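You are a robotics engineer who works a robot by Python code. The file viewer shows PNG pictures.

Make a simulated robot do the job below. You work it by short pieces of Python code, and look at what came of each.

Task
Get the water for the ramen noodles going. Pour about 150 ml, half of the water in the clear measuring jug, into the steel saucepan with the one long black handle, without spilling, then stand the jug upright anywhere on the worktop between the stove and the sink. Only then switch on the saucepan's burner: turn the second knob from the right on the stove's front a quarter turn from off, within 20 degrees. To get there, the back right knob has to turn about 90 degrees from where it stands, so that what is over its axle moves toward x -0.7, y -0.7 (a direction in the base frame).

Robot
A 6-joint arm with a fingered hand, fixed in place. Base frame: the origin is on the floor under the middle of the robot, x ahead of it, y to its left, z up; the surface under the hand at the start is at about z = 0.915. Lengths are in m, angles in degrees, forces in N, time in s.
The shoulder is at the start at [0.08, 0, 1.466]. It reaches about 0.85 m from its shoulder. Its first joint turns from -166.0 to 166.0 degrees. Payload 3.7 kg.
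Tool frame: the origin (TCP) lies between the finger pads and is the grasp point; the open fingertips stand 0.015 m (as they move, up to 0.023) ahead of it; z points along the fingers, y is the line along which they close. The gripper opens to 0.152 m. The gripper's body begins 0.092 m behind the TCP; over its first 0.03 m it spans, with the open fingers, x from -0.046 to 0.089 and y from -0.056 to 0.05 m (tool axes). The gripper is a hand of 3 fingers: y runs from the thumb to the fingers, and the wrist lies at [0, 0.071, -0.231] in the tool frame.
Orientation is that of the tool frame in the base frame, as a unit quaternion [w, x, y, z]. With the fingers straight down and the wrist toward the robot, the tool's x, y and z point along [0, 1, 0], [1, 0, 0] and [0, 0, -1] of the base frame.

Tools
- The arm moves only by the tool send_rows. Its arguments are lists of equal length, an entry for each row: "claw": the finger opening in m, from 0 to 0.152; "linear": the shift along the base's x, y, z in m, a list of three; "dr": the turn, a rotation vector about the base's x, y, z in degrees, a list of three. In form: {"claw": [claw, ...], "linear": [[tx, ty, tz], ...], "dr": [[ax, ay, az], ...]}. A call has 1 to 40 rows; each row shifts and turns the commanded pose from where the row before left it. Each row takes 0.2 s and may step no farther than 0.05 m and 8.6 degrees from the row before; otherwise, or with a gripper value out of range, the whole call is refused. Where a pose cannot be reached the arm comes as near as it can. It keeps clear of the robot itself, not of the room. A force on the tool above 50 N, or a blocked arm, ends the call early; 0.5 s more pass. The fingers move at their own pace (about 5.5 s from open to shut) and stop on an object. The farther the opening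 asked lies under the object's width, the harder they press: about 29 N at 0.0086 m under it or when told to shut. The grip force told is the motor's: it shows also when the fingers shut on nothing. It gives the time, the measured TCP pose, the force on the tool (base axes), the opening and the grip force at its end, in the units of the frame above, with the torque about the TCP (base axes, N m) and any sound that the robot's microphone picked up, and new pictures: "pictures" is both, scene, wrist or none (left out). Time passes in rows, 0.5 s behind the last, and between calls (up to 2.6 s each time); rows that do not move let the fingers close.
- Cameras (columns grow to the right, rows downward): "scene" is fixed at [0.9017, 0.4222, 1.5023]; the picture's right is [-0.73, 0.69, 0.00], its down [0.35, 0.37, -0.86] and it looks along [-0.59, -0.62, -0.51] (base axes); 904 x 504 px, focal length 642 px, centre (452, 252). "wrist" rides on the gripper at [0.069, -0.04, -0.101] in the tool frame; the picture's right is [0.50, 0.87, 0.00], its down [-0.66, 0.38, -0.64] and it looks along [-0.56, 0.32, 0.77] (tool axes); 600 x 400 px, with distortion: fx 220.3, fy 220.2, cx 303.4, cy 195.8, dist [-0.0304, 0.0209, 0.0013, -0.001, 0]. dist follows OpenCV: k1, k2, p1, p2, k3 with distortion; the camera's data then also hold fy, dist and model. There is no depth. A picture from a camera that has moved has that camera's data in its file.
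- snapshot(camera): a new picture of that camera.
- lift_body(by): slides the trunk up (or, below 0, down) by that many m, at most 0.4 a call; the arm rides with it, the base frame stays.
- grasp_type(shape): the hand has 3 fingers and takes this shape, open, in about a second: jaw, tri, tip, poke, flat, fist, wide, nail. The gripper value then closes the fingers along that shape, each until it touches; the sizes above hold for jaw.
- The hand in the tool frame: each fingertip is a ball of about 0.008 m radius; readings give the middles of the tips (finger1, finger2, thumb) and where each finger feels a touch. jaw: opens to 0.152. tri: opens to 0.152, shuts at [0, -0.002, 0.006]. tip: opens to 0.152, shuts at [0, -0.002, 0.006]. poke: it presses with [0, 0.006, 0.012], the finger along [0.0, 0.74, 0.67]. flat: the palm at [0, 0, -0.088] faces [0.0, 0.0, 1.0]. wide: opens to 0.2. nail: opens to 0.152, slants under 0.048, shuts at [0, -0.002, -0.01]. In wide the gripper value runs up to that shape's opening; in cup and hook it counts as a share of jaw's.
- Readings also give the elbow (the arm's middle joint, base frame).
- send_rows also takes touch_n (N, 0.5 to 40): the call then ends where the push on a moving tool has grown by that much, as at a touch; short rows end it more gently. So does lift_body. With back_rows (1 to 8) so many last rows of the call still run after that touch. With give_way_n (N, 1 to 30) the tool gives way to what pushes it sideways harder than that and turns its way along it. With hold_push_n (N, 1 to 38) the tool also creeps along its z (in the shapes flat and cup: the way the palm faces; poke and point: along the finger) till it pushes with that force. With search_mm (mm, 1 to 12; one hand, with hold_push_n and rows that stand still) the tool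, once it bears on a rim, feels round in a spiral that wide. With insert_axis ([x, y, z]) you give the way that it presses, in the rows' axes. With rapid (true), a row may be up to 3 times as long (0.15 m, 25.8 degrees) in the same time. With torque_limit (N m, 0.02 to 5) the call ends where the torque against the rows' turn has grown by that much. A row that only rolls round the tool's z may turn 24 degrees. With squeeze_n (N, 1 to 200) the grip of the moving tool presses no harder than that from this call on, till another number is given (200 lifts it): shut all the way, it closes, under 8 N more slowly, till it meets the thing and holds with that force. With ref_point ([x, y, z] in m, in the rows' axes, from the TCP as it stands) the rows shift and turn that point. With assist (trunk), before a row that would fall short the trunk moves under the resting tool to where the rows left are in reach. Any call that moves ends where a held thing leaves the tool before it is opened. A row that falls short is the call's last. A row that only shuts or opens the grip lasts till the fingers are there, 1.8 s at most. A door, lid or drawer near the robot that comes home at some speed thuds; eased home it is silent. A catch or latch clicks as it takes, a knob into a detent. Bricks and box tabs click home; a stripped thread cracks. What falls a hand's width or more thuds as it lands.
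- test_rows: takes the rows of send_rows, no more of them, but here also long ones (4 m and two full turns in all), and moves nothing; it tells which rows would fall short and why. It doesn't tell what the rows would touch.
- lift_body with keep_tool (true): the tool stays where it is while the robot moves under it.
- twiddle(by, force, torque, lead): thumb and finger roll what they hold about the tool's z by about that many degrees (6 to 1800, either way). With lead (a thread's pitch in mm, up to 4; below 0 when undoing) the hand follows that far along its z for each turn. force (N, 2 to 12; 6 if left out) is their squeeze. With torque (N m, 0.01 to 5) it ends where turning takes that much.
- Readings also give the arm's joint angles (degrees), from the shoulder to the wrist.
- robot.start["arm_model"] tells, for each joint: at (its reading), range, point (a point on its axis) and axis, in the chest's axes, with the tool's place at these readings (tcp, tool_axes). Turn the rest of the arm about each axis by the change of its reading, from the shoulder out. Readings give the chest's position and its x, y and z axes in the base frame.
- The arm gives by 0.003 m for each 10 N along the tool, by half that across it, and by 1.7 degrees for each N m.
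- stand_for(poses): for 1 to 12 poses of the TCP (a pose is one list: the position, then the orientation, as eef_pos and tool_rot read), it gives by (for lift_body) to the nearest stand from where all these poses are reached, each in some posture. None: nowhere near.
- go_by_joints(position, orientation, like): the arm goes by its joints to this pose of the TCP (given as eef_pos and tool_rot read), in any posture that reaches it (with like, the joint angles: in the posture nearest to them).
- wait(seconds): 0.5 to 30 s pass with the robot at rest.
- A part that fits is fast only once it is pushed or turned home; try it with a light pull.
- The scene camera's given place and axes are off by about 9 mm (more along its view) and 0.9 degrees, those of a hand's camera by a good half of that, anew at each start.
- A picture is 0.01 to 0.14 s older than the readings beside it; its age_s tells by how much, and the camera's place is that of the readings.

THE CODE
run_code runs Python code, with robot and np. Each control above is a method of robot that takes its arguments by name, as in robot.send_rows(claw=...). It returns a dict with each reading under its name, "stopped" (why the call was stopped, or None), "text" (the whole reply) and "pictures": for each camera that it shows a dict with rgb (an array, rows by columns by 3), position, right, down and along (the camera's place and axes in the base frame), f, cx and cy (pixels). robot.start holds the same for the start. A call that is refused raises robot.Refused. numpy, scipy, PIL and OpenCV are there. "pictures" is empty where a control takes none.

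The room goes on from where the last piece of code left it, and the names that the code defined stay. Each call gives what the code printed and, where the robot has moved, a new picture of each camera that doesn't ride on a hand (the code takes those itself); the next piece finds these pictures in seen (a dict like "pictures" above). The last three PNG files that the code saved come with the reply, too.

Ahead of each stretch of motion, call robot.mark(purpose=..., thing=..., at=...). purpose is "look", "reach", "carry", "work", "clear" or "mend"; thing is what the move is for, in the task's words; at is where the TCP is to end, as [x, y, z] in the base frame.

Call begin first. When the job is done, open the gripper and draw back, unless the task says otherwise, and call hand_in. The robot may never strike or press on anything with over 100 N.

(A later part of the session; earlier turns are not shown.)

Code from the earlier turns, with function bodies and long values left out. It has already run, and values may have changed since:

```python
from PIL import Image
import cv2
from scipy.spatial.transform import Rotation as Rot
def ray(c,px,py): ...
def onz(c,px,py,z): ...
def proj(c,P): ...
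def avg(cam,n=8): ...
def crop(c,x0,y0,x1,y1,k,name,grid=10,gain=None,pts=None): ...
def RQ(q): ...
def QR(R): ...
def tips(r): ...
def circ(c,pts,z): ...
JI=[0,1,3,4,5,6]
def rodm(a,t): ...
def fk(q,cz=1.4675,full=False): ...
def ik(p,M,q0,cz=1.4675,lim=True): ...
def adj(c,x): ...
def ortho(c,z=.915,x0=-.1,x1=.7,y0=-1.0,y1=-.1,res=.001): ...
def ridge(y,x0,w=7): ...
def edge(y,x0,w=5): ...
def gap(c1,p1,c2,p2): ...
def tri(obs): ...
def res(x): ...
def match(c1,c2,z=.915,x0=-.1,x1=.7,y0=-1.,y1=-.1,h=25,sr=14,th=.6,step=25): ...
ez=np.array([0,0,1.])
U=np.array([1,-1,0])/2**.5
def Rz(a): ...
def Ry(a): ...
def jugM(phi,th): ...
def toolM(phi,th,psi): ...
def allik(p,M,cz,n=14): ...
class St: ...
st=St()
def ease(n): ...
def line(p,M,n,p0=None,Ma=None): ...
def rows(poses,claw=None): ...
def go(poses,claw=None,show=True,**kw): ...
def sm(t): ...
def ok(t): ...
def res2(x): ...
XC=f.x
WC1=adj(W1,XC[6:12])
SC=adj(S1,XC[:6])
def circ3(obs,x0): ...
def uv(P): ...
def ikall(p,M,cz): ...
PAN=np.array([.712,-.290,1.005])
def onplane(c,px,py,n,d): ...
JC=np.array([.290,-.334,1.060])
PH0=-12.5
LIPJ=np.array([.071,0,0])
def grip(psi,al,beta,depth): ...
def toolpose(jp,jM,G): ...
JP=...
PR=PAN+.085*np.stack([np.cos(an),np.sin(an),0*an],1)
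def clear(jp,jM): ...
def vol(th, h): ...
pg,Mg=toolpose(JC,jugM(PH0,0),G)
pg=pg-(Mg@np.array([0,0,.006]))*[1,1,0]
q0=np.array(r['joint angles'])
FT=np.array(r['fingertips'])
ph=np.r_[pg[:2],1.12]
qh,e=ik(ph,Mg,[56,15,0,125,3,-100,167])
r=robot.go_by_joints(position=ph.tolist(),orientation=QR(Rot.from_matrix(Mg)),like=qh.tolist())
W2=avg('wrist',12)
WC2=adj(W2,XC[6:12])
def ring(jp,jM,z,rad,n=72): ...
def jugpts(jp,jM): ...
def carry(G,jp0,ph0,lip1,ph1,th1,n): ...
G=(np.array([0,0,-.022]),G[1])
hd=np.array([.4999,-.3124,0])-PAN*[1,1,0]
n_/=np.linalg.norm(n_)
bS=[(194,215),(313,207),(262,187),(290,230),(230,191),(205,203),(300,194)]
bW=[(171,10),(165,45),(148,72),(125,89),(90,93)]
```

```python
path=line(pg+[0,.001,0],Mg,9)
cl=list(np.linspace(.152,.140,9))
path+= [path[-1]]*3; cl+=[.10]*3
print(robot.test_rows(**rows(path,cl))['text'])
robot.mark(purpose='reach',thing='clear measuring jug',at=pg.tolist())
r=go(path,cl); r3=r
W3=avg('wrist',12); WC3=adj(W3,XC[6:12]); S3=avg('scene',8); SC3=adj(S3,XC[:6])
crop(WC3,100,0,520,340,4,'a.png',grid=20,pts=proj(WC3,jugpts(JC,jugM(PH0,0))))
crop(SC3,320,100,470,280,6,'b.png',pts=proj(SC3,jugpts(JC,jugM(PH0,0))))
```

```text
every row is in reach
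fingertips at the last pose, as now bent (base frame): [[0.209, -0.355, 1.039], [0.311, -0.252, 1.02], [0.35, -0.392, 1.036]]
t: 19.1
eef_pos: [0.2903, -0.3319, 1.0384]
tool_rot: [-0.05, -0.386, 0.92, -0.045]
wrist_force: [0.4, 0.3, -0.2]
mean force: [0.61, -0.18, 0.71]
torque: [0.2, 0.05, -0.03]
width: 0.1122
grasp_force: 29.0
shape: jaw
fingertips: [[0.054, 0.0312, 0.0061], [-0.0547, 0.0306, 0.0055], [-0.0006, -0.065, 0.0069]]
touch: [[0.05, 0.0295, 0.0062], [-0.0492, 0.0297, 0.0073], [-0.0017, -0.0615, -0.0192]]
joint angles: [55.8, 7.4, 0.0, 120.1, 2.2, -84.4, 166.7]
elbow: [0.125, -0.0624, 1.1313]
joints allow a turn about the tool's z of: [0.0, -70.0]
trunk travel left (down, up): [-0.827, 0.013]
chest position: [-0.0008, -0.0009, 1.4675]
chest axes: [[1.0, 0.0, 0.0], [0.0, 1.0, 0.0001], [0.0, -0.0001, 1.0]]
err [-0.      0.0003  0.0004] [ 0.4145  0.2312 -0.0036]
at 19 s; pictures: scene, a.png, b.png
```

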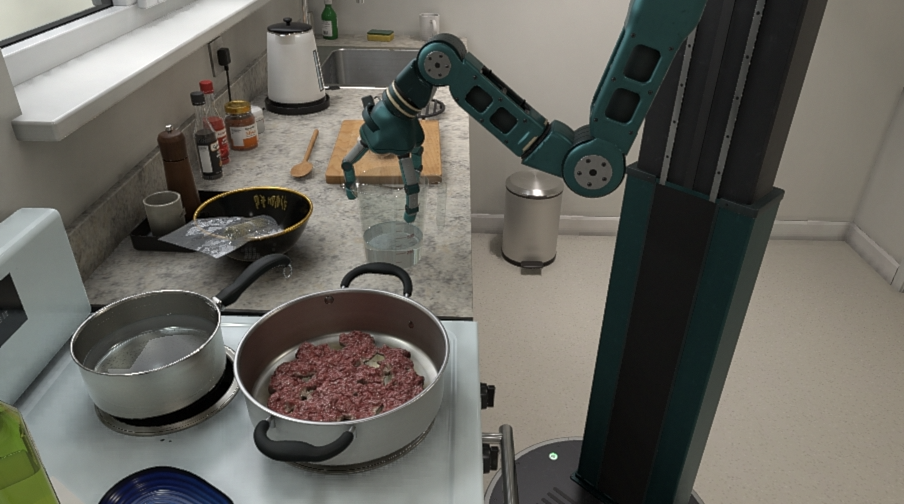

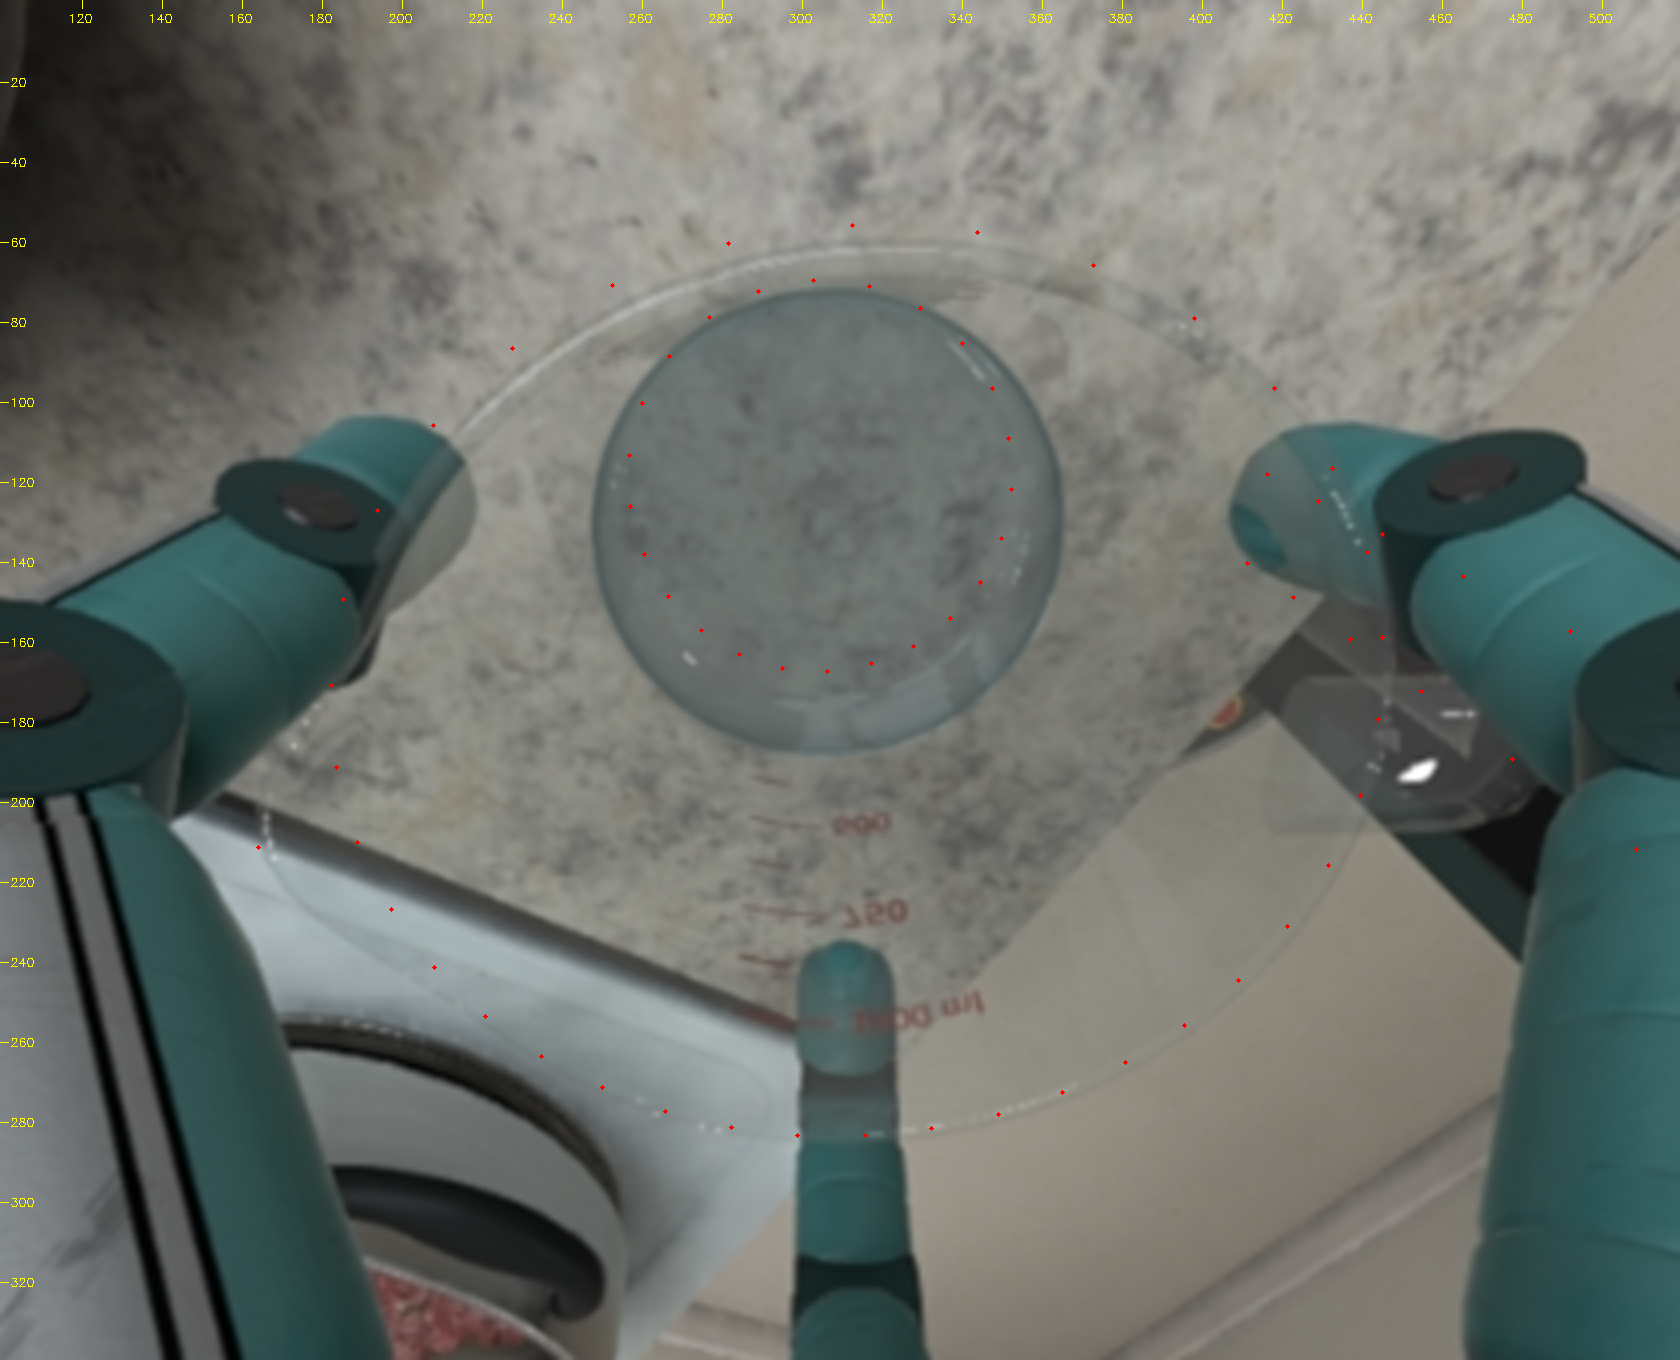

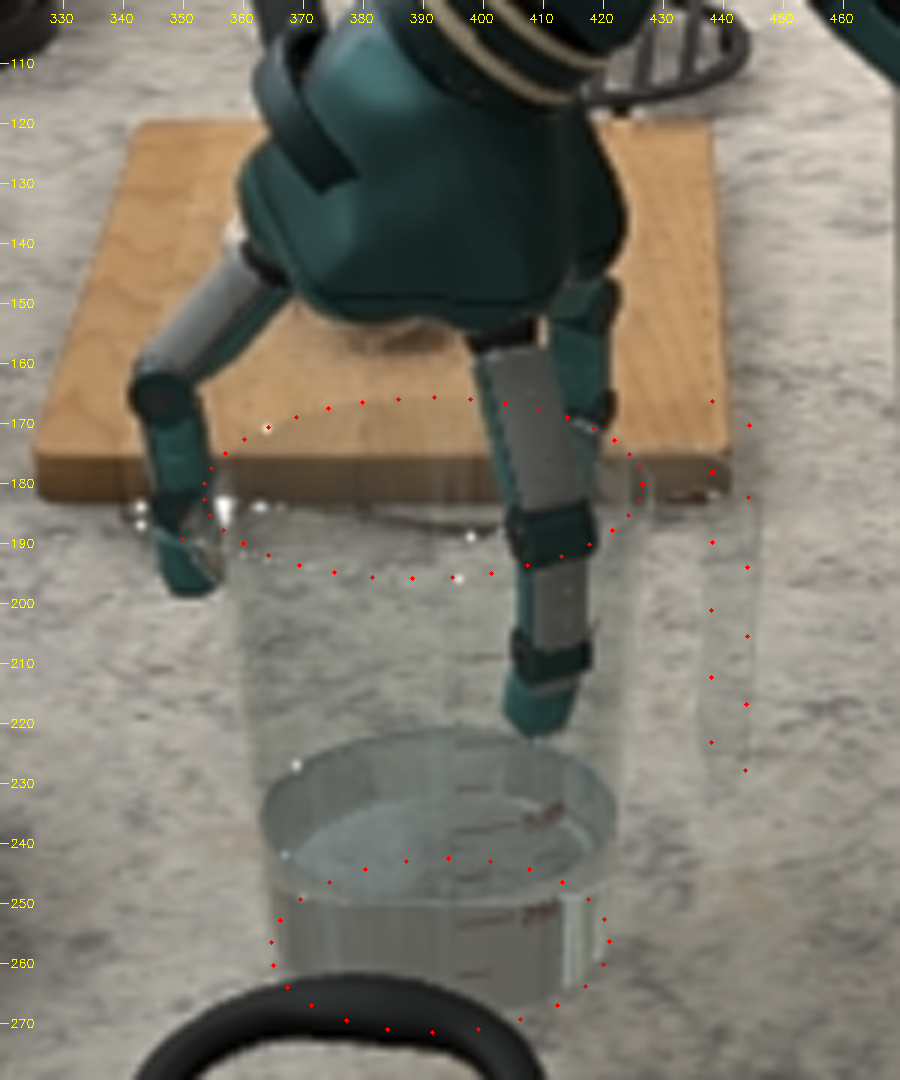

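```python
robot.mark(purpose='carry',thing='clear measuring jug',at=[.68,-.35,1.2])
r=go(line(st.p+[0,0,.06],st.M,8))
def weigh(T=4):
    r=robot.wait(seconds=T); st.r=r; print('t',r['t'],'mean',r['mean force'],'tq',r['torque'],'touch',r.get('touch'),r.get('sound','')); return r
r4=weigh(4)
W4=avg('wrist',12); WC4=adj(W4,XC[6:12]); S4=avg('scene',12); SC4=adj(S4,XC[:6])
crop(WC4,100,0,520,340,4,'a.png',grid=20,pts=proj(WC4,jugpts(JC+[0,0,.06],jugM(PH0,0))))
crop(SC4,320,90,470,260,7,'b.png',pts=proj(SC4,jugpts(JC+[0,0,.06],jugM(PH0,0))))
```

```text
t: 21.2
eef_pos: [0.2917, -0.3323, 1.0976]
tool_rot: [-0.049, -0.385, 0.92, -0.048]
wrist_force: [0.1, -0.5, -4.6]
torque: [0.05, 0.0, 0.02]
width: 0.1123
grasp_force: 29.1
shape: jaw
fingertips: [[0.054, 0.0312, 0.0061], [-0.054, 0.0306, 0.007], [-0.0006, -0.065, 0.0069]]
touch: [[0.0502, 0.029, 0.0062], [-0.0499, 0.0298, 0.0075], [-0.0011, -0.0605, -0.0194]]
joint angles: [55.8, 13.4, 0.0, 127.3, 2.2, -97.3, 167.2]
elbow: [0.1428, -0.0951, 1.1401]
joints allow a turn about the tool's z of: [0.0, -50.0]
trunk travel left (down, up): [-0.827, 0.013]
chest position: [-0.0005, -0.0014, 1.4675]
chest axes: [[1.0, 0.0, -0.0002], [0.0, 1.0, 0.0004], [0.0002, -0.0004, 1.0]]
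err [ 0.0014 -0.0001 -0.0004] [ 0.1368 -0.0125 -0.0864]
t 25.2 mean [0.08, -0.02, -4.52] tq [0.01, 0.0, 0.0] touch [[0.05, 0.0294, 0.006], [-0.0504, 0.0292, 0.0068], [-0.0017, -0.0612, -0.02]]
at 25 s; pictures: scene, a.png, b.png
```

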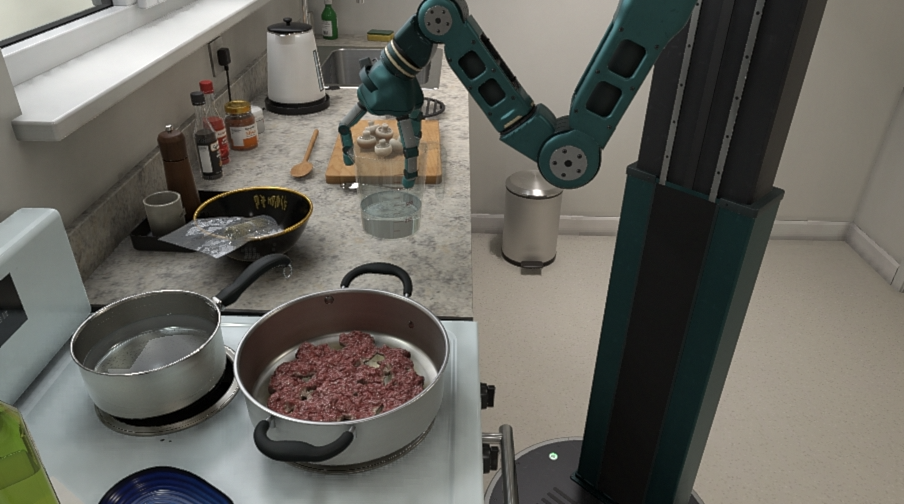

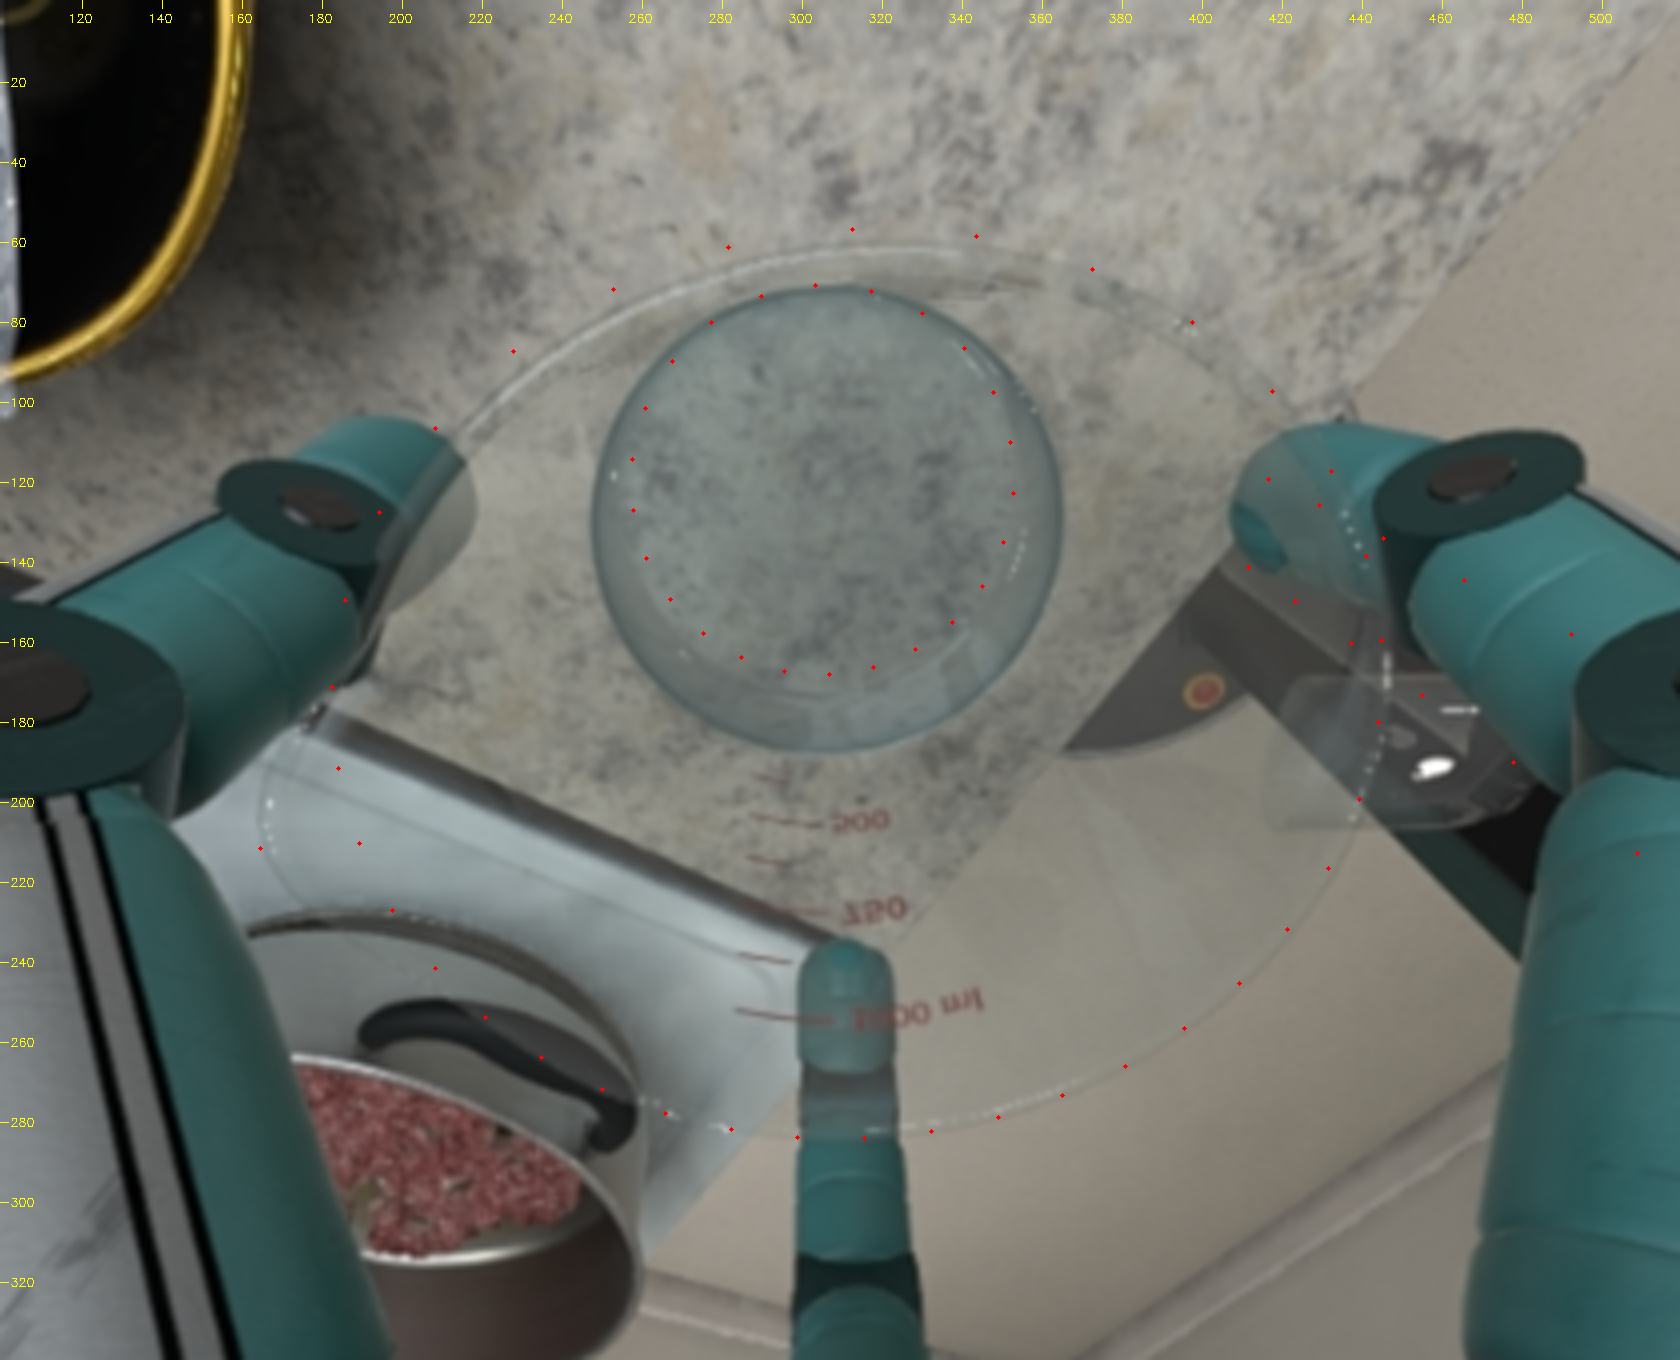

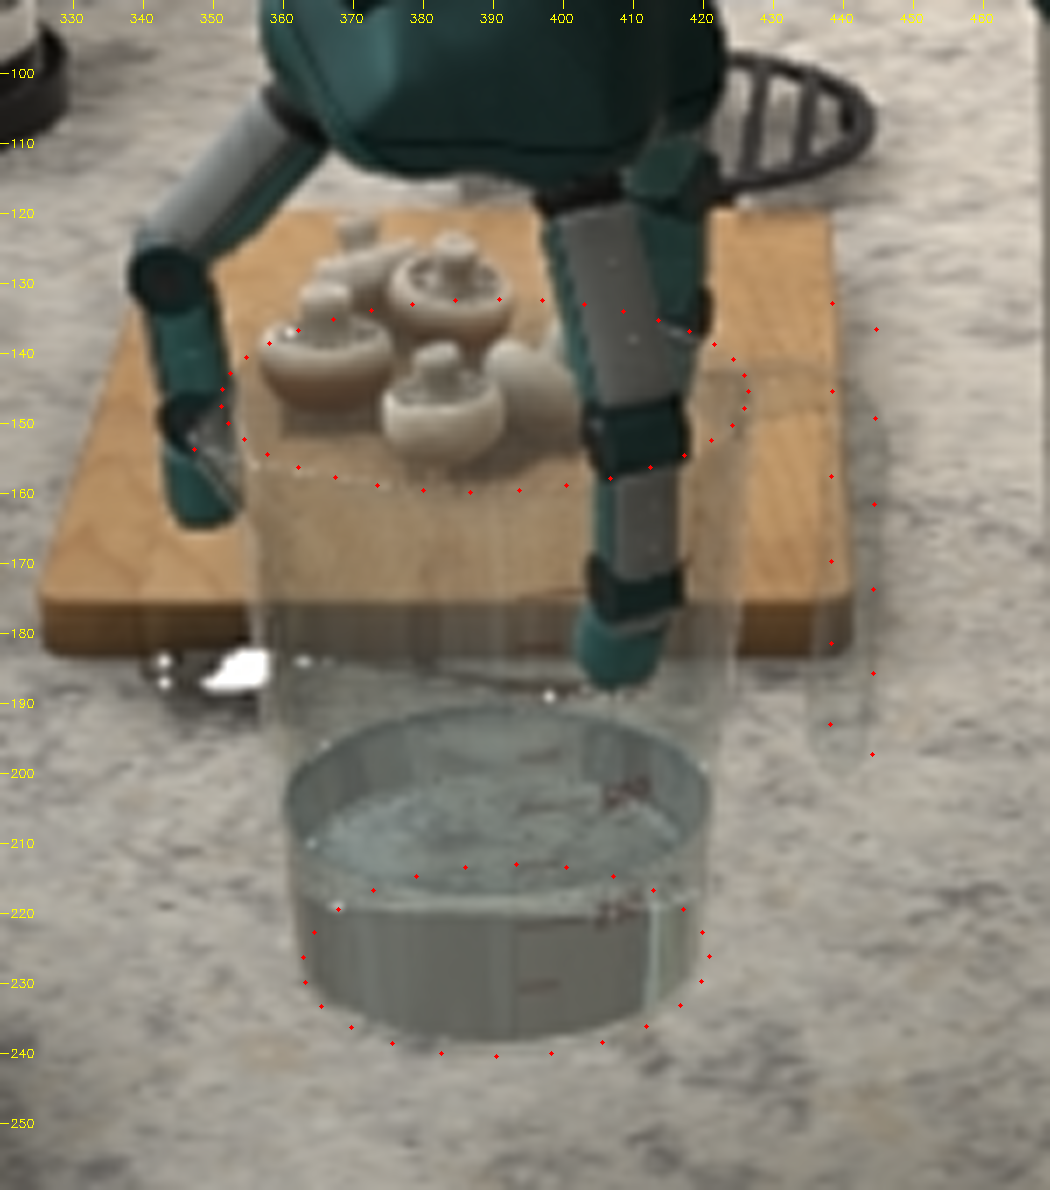

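```python
rim4=[(218,106),(235,91),(255,78),(280,67),(310,61.5),(340,61.5),(370,67),(400,82),(437,127),(447,167),(443,192),(421,231),(395,256),(365,272),(320,282.5),(281,282)]
for z in (1.114,1.117,1.120,1.123): print(z,circ(WC4,rim4,z))
wat4=[(247.5,128),(365,128),(307,70.5),(306,187.7),(264,170),(348,170),(265,88),(348,87)]
for z in (1.014,1.018): print(z,circ(WC4,wat4,z))
o=ortho(WC3,1.058,.19,.39,-.434,-.234,.0002); o=((o.astype(float)-80)*255/120).clip(0,255).astype(np.uint8)
for ang in (-5,-10,-15,-20,165,170):
    cv2.circle(o,(int(500+380*np.cos(np.radians(ang))),int(500-380*np.sin(np.radians(ang)))),3,(255,0,0),-1)
Image.fromarray(o).save('a.png')
```

```text
1.114 (array([ 0.2893, -0.3295,  0.0623]), np.float64(0.0019))
1.117 (array([ 0.2891, -0.3316,  0.0602]), np.float64(0.0018))
1.12 (array([ 0.2888, -0.3337,  0.0581]), np.float64(0.0017))
1.123 (array([ 0.2886, -0.3357,  0.0561]), np.float64(0.0017))
1.014 (array([ 0.2901, -0.3334,  0.0514]), np.float64(0.0002))
1.018 (array([ 0.29  , -0.3347,  0.0504]), np.float64(0.0002))
at 25 s; pictures: a.png
```

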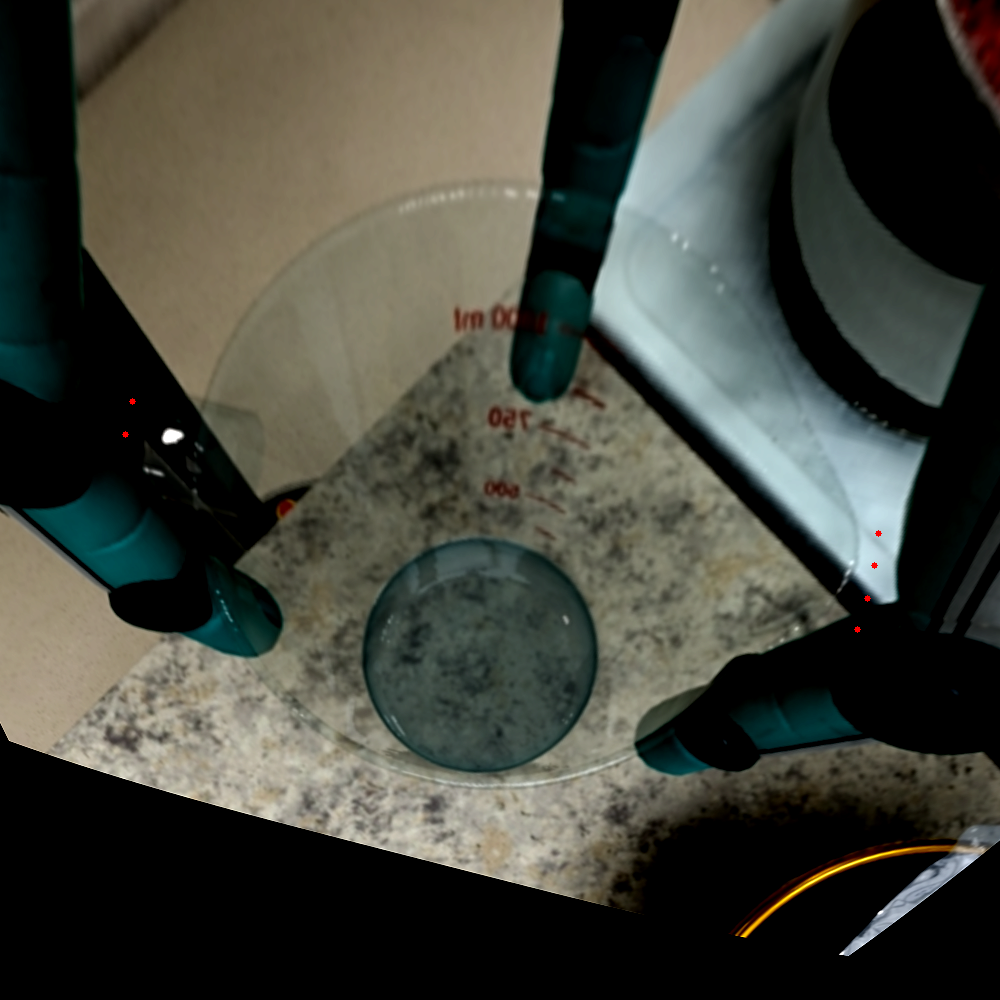

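```python
PH0=-11.5; jp4=np.array([.2895,-.3333,1.1188]); jM4=jugM(PH0,0)
G=(jM4.T@(np.array(r4['eef_pos'])-jp4), jM4.T@RQ(r4['tool_rot']).as_matrix())
def jugof(p,M):
    jM=M@G[1].T; return np.array(p)-jM@G[0],jM
def jugr(r): return jugof(r['eef_pos'],RQ(r['tool_rot']).as_matrix())
jp0,_=jugof(st.p,st.M)
ph1,th1=88,46; lip1=np.array([.686,-.297,1.165]); jp1=lip1-jugM(ph1,th1)@LIPJ
JPATH=[]
for t in np.linspace(0,1,35)[1:]:
    a=sm((t-.06)/.94); jp=jp0+(jp1-jp0)*np.array([a,a,sm(t/.45)])+np.array([0,.055,0])*np.sin(np.pi*a)
    JPATH.append((jp,jugM(PH0+(ph1-PH0)*sm(t),th1*sm((t-.12)/.88))))
q=np.array(r4['joint angles'])
OBS=np.array([[.5494,-.3917,1.017],[.4976,-.4082,1.046],[.546,-.3075,1.029],[.521,-.31,1.026],[.571,-.305,1.025],[.5,-.312,1.01],[.42,-.2,1.02]])
for jp,jM in JPATH[1::2]:
    q,e=ik(*toolpose(jp,jM,G),q,1.4675,lim=False); P=jp+JP@jM.T; print(jp.round(3),q[JI].round(0),round(e,1),clear(jp,jM)[1],P[:,2].min().round(3),np.linalg.norm(P[:,None]-OBS[None],axis=2).min(0).round(3))
path=[toolpose(*j,G) for j in JPATH]
t=robot.test_rows(**rows(path)); print(t['text'])
```

```text
[ 0.288 -0.333  1.123] [ 56.  14. 128.   3. -98. 167.] 0.0 0.372 0.978 [0.216 0.169 0.206 0.182 0.232 0.162 0.135]
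[ 0.292 -0.331  1.134] [  56.   15.  129.    5. -101.  165.] 0.0 0.371 0.989 [0.214 0.167 0.203 0.179 0.229 0.159 0.132]
[ 0.303 -0.327  1.151] [  55.   18.  129.    6. -105.  164.] 0.0 0.368 1.006 [0.206 0.16  0.194 0.169 0.219 0.149 0.123]
[ 0.321 -0.32   1.171] [  52.   22.  129.    8. -110.  162.] 0.0 0.362 1.024 [0.195 0.15  0.18  0.155 0.205 0.136 0.11 ]
[ 0.346 -0.311  1.19 ] [  48.   26.  127.    8. -114.  159.] 0.0 0.354 1.042 [0.182 0.139 0.163 0.138 0.188 0.121 0.095]
[ 0.376 -0.301  1.205] [  43.   31.  124.    8. -117.  156.] 0.0 0.343 1.055 [0.166 0.125 0.143 0.119 0.168 0.105 0.083]
[ 0.41  -0.292  1.214] [  38.   35.  118.    8. -118.  150.] 0.0 0.327 1.063 [0.147 0.108 0.119 0.097 0.144 0.087 0.076]
[ 0.447 -0.286  1.216] [  34.   38.  111.    7. -117.  144.] 0.0 0.304 1.063 [0.123 0.087 0.092 0.071 0.116 0.067 0.077]
[ 0.486 -0.285  1.216] [  30.   41.  103.    5. -114.  136.] 0.0 0.275 1.063 [0.095 0.065 0.063 0.048 0.087 0.056 0.09 ]
[ 0.524 -0.288  1.216] [  27.   45.   93.    4. -110.  128.] 0.0 0.238 1.064 [0.074 0.057 0.043 0.038 0.062 0.057 0.118]
[ 0.562 -0.297  1.216] [  25.   49.   84.    3. -105.  119.] 0.0 0.194 1.066 [0.072 0.07  0.04  0.043 0.05  0.064 0.156]
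[ 0.596 -0.308  1.216] [ 24.  52.  74.   2. -99. 110.] 0.0 0.15 1.069 [0.074 0.069 0.057 0.065 0.059 0.087 0.197]
[ 0.626 -0.32   1.216] [ 23.  56.  64.   1. -93. 103.] 0.0 0.11 1.072 [0.072 0.082 0.087 0.1   0.083 0.12  0.235]
[ 0.651 -0.331  1.216] [ 23.  59.  56.   1. -87.  97.] 0.0 0.077 1.075 [0.087 0.107 0.117 0.132 0.109 0.153 0.265]
[ 0.669 -0.339  1.216] [ 23.  62.  48.   1. -82.  92.] 0.0 0.055 1.078 [0.107 0.13  0.14  0.157 0.131 0.179 0.285]
[ 0.68  -0.344  1.216] [ 23.  65.  42.   1. -78.  89.] 0.0 0.042 1.079 [0.121 0.146 0.154 0.172 0.143 0.194 0.297]
[ 0.684 -0.346  1.216] [ 23.  65.  40.   1. -77.  88.] 0.0 0.038 1.08 [0.126 0.152 0.159 0.176 0.148 0.199 0.301]
would fall short: row 11, 12, 13 (row 11: joint 5 at its end (1 is at the shoulder); short by 0.005 m and 1.0 degrees; another posture of the arm reaches the last pose; with assist the robot looks for a place from which the rows are in reach)
fingertips at the last pose, as now bent (base frame): [[0.71, -0.4, 1.239], [0.622, -0.366, 1.187], [0.72, -0.326, 1.158]]
at 25 s; pictures: scene
```

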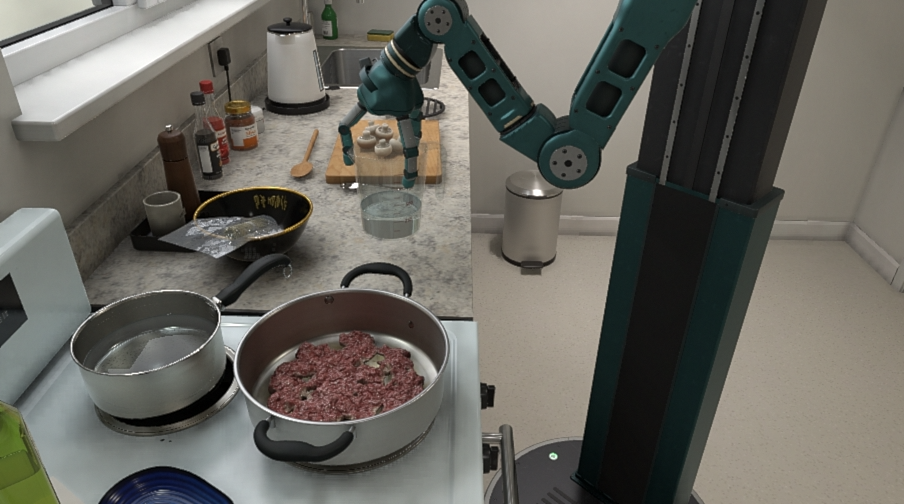

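```python
def mkcarry(jp0,ph0,jp1,ph1,th1,n=34):
    out=[]
    for t in np.linspace(0,1,n+1):
        a=sm((t-.06)/.94); jp=jp0+(jp1-jp0)*np.array([a,a,sm(t/.53)])+np.array([0,.06,0])*np.sin(np.pi*a)
        lean=rodm(np.cross(ez,-U),np.radians(6*np.sin(np.pi*min(t/.75,1))**2))
        out.append((jp,lean@jugM(ph0+(ph1-ph0)*sm(t),th1*sm((t-.12)/.88))))
    return out
JPATH=mkcarry(jp0,PH0,jp1,ph1,th1)[1:]
q=np.array(r4['joint angles']); mins=[]
for jp,jM in JPATH[1::2]:
    q,e=ik(*toolpose(jp,jM,G),q,1.4675,lim=False); P=jp+JP@jM.T; d=np.linalg.norm(P[:,None]-OBS[None],axis=2).min(0).round(3); mins.append(d.min()); print(jp.round(3),q[JI].round(0),P[:,2].min().round(3),d)
path=[toolpose(*j,G) for j in JPATH]
t=robot.test_rows(**rows(path)); print(t['text'])
def look(tag=''):
    global WC,SCn
    WC=adj(avg('wrist',8),XC[6:12]); SCn=adj(avg('scene',6),XC[:6]); jp,jM=jugr(st.r)
    lip=jp+jM@LIPJ; th=np.degrees(np.arccos(jM[2,2])); print('lip',lip,'tilt',th.round(2),'clear',clear(jp,jM))
    P=np.vstack([jugpts(jp,jM),PR,[[*lip[:2],z] for z in np.arange(lip[2],.96,-.01)]])
    crop(WC,0,0,600,400,3,'a.png',grid=20,pts=proj(WC,P)); crop(SCn,0,60,340,440,4,'b.png',grid=20,pts=proj(SCn,P))
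if ok(t) and min(mins)>.03:
    robot.mark(purpose='carry',thing='clear measuring jug',at=path[-1][0].tolist())
    r=go(path); look(); WC5,SC5,r5=WC,SCn,r
```

```text
[ 0.288 -0.333  1.122] [ 56.  13. 128.   3. -97. 167.] 0.977 [0.215 0.168 0.206 0.181 0.231 0.161 0.135]
[ 0.292 -0.331  1.13 ] [ 56.  14. 129.   5. -98. 165.] 0.984 [0.211 0.165 0.202 0.177 0.227 0.157 0.132]
[ 0.303 -0.326  1.143] [  55.   15.  130.    7. -100.  164.] 0.996 [0.201 0.156 0.19  0.165 0.215 0.145 0.123]
[ 0.321 -0.318  1.159] [  52.   17.  131.    8. -103.  161.] 1.011 [0.186 0.143 0.173 0.148 0.199 0.128 0.108]
[ 0.346 -0.308  1.176] [  48.   21.  131.    8. -106.  158.] 1.028 [0.169 0.128 0.153 0.128 0.178 0.109 0.093]
[ 0.376 -0.297  1.192] [  43.   25.  128.    7. -110.  154.] 1.042 [0.152 0.112 0.13  0.106 0.156 0.09  0.079]
[ 0.41  -0.288  1.205] [  37.   30.  123.    6. -112.  149.] 1.053 [0.134 0.096 0.107 0.084 0.132 0.074 0.073]
[ 0.447 -0.281  1.213] [  33.   34.  116.    5. -113.  143.] 1.06 [0.114 0.079 0.083 0.063 0.108 0.062 0.077]
[ 0.486 -0.28   1.216] [  29.   39.  107.    4. -112.  136.] 1.063 [0.093 0.064 0.059 0.046 0.082 0.056 0.092]
[ 0.524 -0.284  1.216] [  26.   43.   96.    3. -109.  128.] 1.064 [0.075 0.06  0.041 0.039 0.059 0.057 0.118]
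[ 0.562 -0.293  1.216] [  25.   48.   85.    2. -105.  119.] 1.066 [0.074 0.072 0.039 0.043 0.049 0.064 0.155]
[ 0.596 -0.305  1.216] [  24.   52.   75.    2. -100.  111.] 1.069 [0.076 0.07  0.055 0.064 0.057 0.086 0.195]
[ 0.626 -0.318  1.216] [ 23.  56.  65.   1. -94. 103.] 1.072 [0.073 0.082 0.086 0.098 0.081 0.119 0.234]
[ 0.651 -0.329  1.216] [ 23.  59.  56.   1. -88.  97.] 1.075 [0.087 0.107 0.117 0.132 0.109 0.152 0.264]
[ 0.669 -0.339  1.216] [ 23.  62.  48.   1. -82.  92.] 1.078 [0.107 0.13  0.14  0.157 0.13  0.178 0.285]
[ 0.68  -0.344  1.216] [ 23.  64.  43.   1. -79.  89.] 1.079 [0.121 0.146 0.154 0.171 0.143 0.194 0.297]
[ 0.684 -0.346  1.216] [ 23.  65.  40.   1. -77.  88.] 1.08 [0.126 0.152 0.159 0.176 0.148 0.199 0.301]
every row is in reach
fingertips at the last pose, as now bent (base frame): [[0.71, -0.4, 1.239], [0.622, -0.367, 1.187], [0.72, -0.326, 1.158]]
t: 33.2
eef_pos: [0.6835, -0.3598, 1.1989]
tool_rot: [0.369, 0.879, -0.25, 0.169]
wrist_force: [0.5, 0.0, -4.0]
torque: [0.22, -0.01, -0.02]
width: 0.1133
grasp_force: 29.1
shape: jaw
fingertips: [[0.0545, 0.0309, 0.0063], [-0.054, 0.0306, 0.007], [-0.0006, -0.065, 0.0069]]
touch: [[0.0501, 0.0298, 0.0057], [-0.0499, 0.0301, 0.0071], [-0.0014, -0.061, -0.0192]]
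joint angles: [23.5, 64.6, 0.0, 42.3, 1.0, -78.0, 87.7]
elbow: [0.375, -0.1295, 1.3484]
joints allow a turn about the tool's z of: [70.0, -10.0]
trunk travel left (down, up): [-0.827, 0.013]
chest position: [0.0013, -0.0008, 1.4658]
chest axes: [[1.0, 0.0, -0.0007], [0.0, 1.0, 0.0005], [0.0007, -0.0005, 1.0]]
err [ 0.0009 -0.0001 -0.0011] [ 0.1727 -0.1986  0.1315]
lip [ 0.6868 -0.2969  1.1641] tilt 45.82 clear (np.float64(0.086), np.float64(0.037), np.float64(1.079))
at 33 s; pictures: scene, a.png, b.png
```

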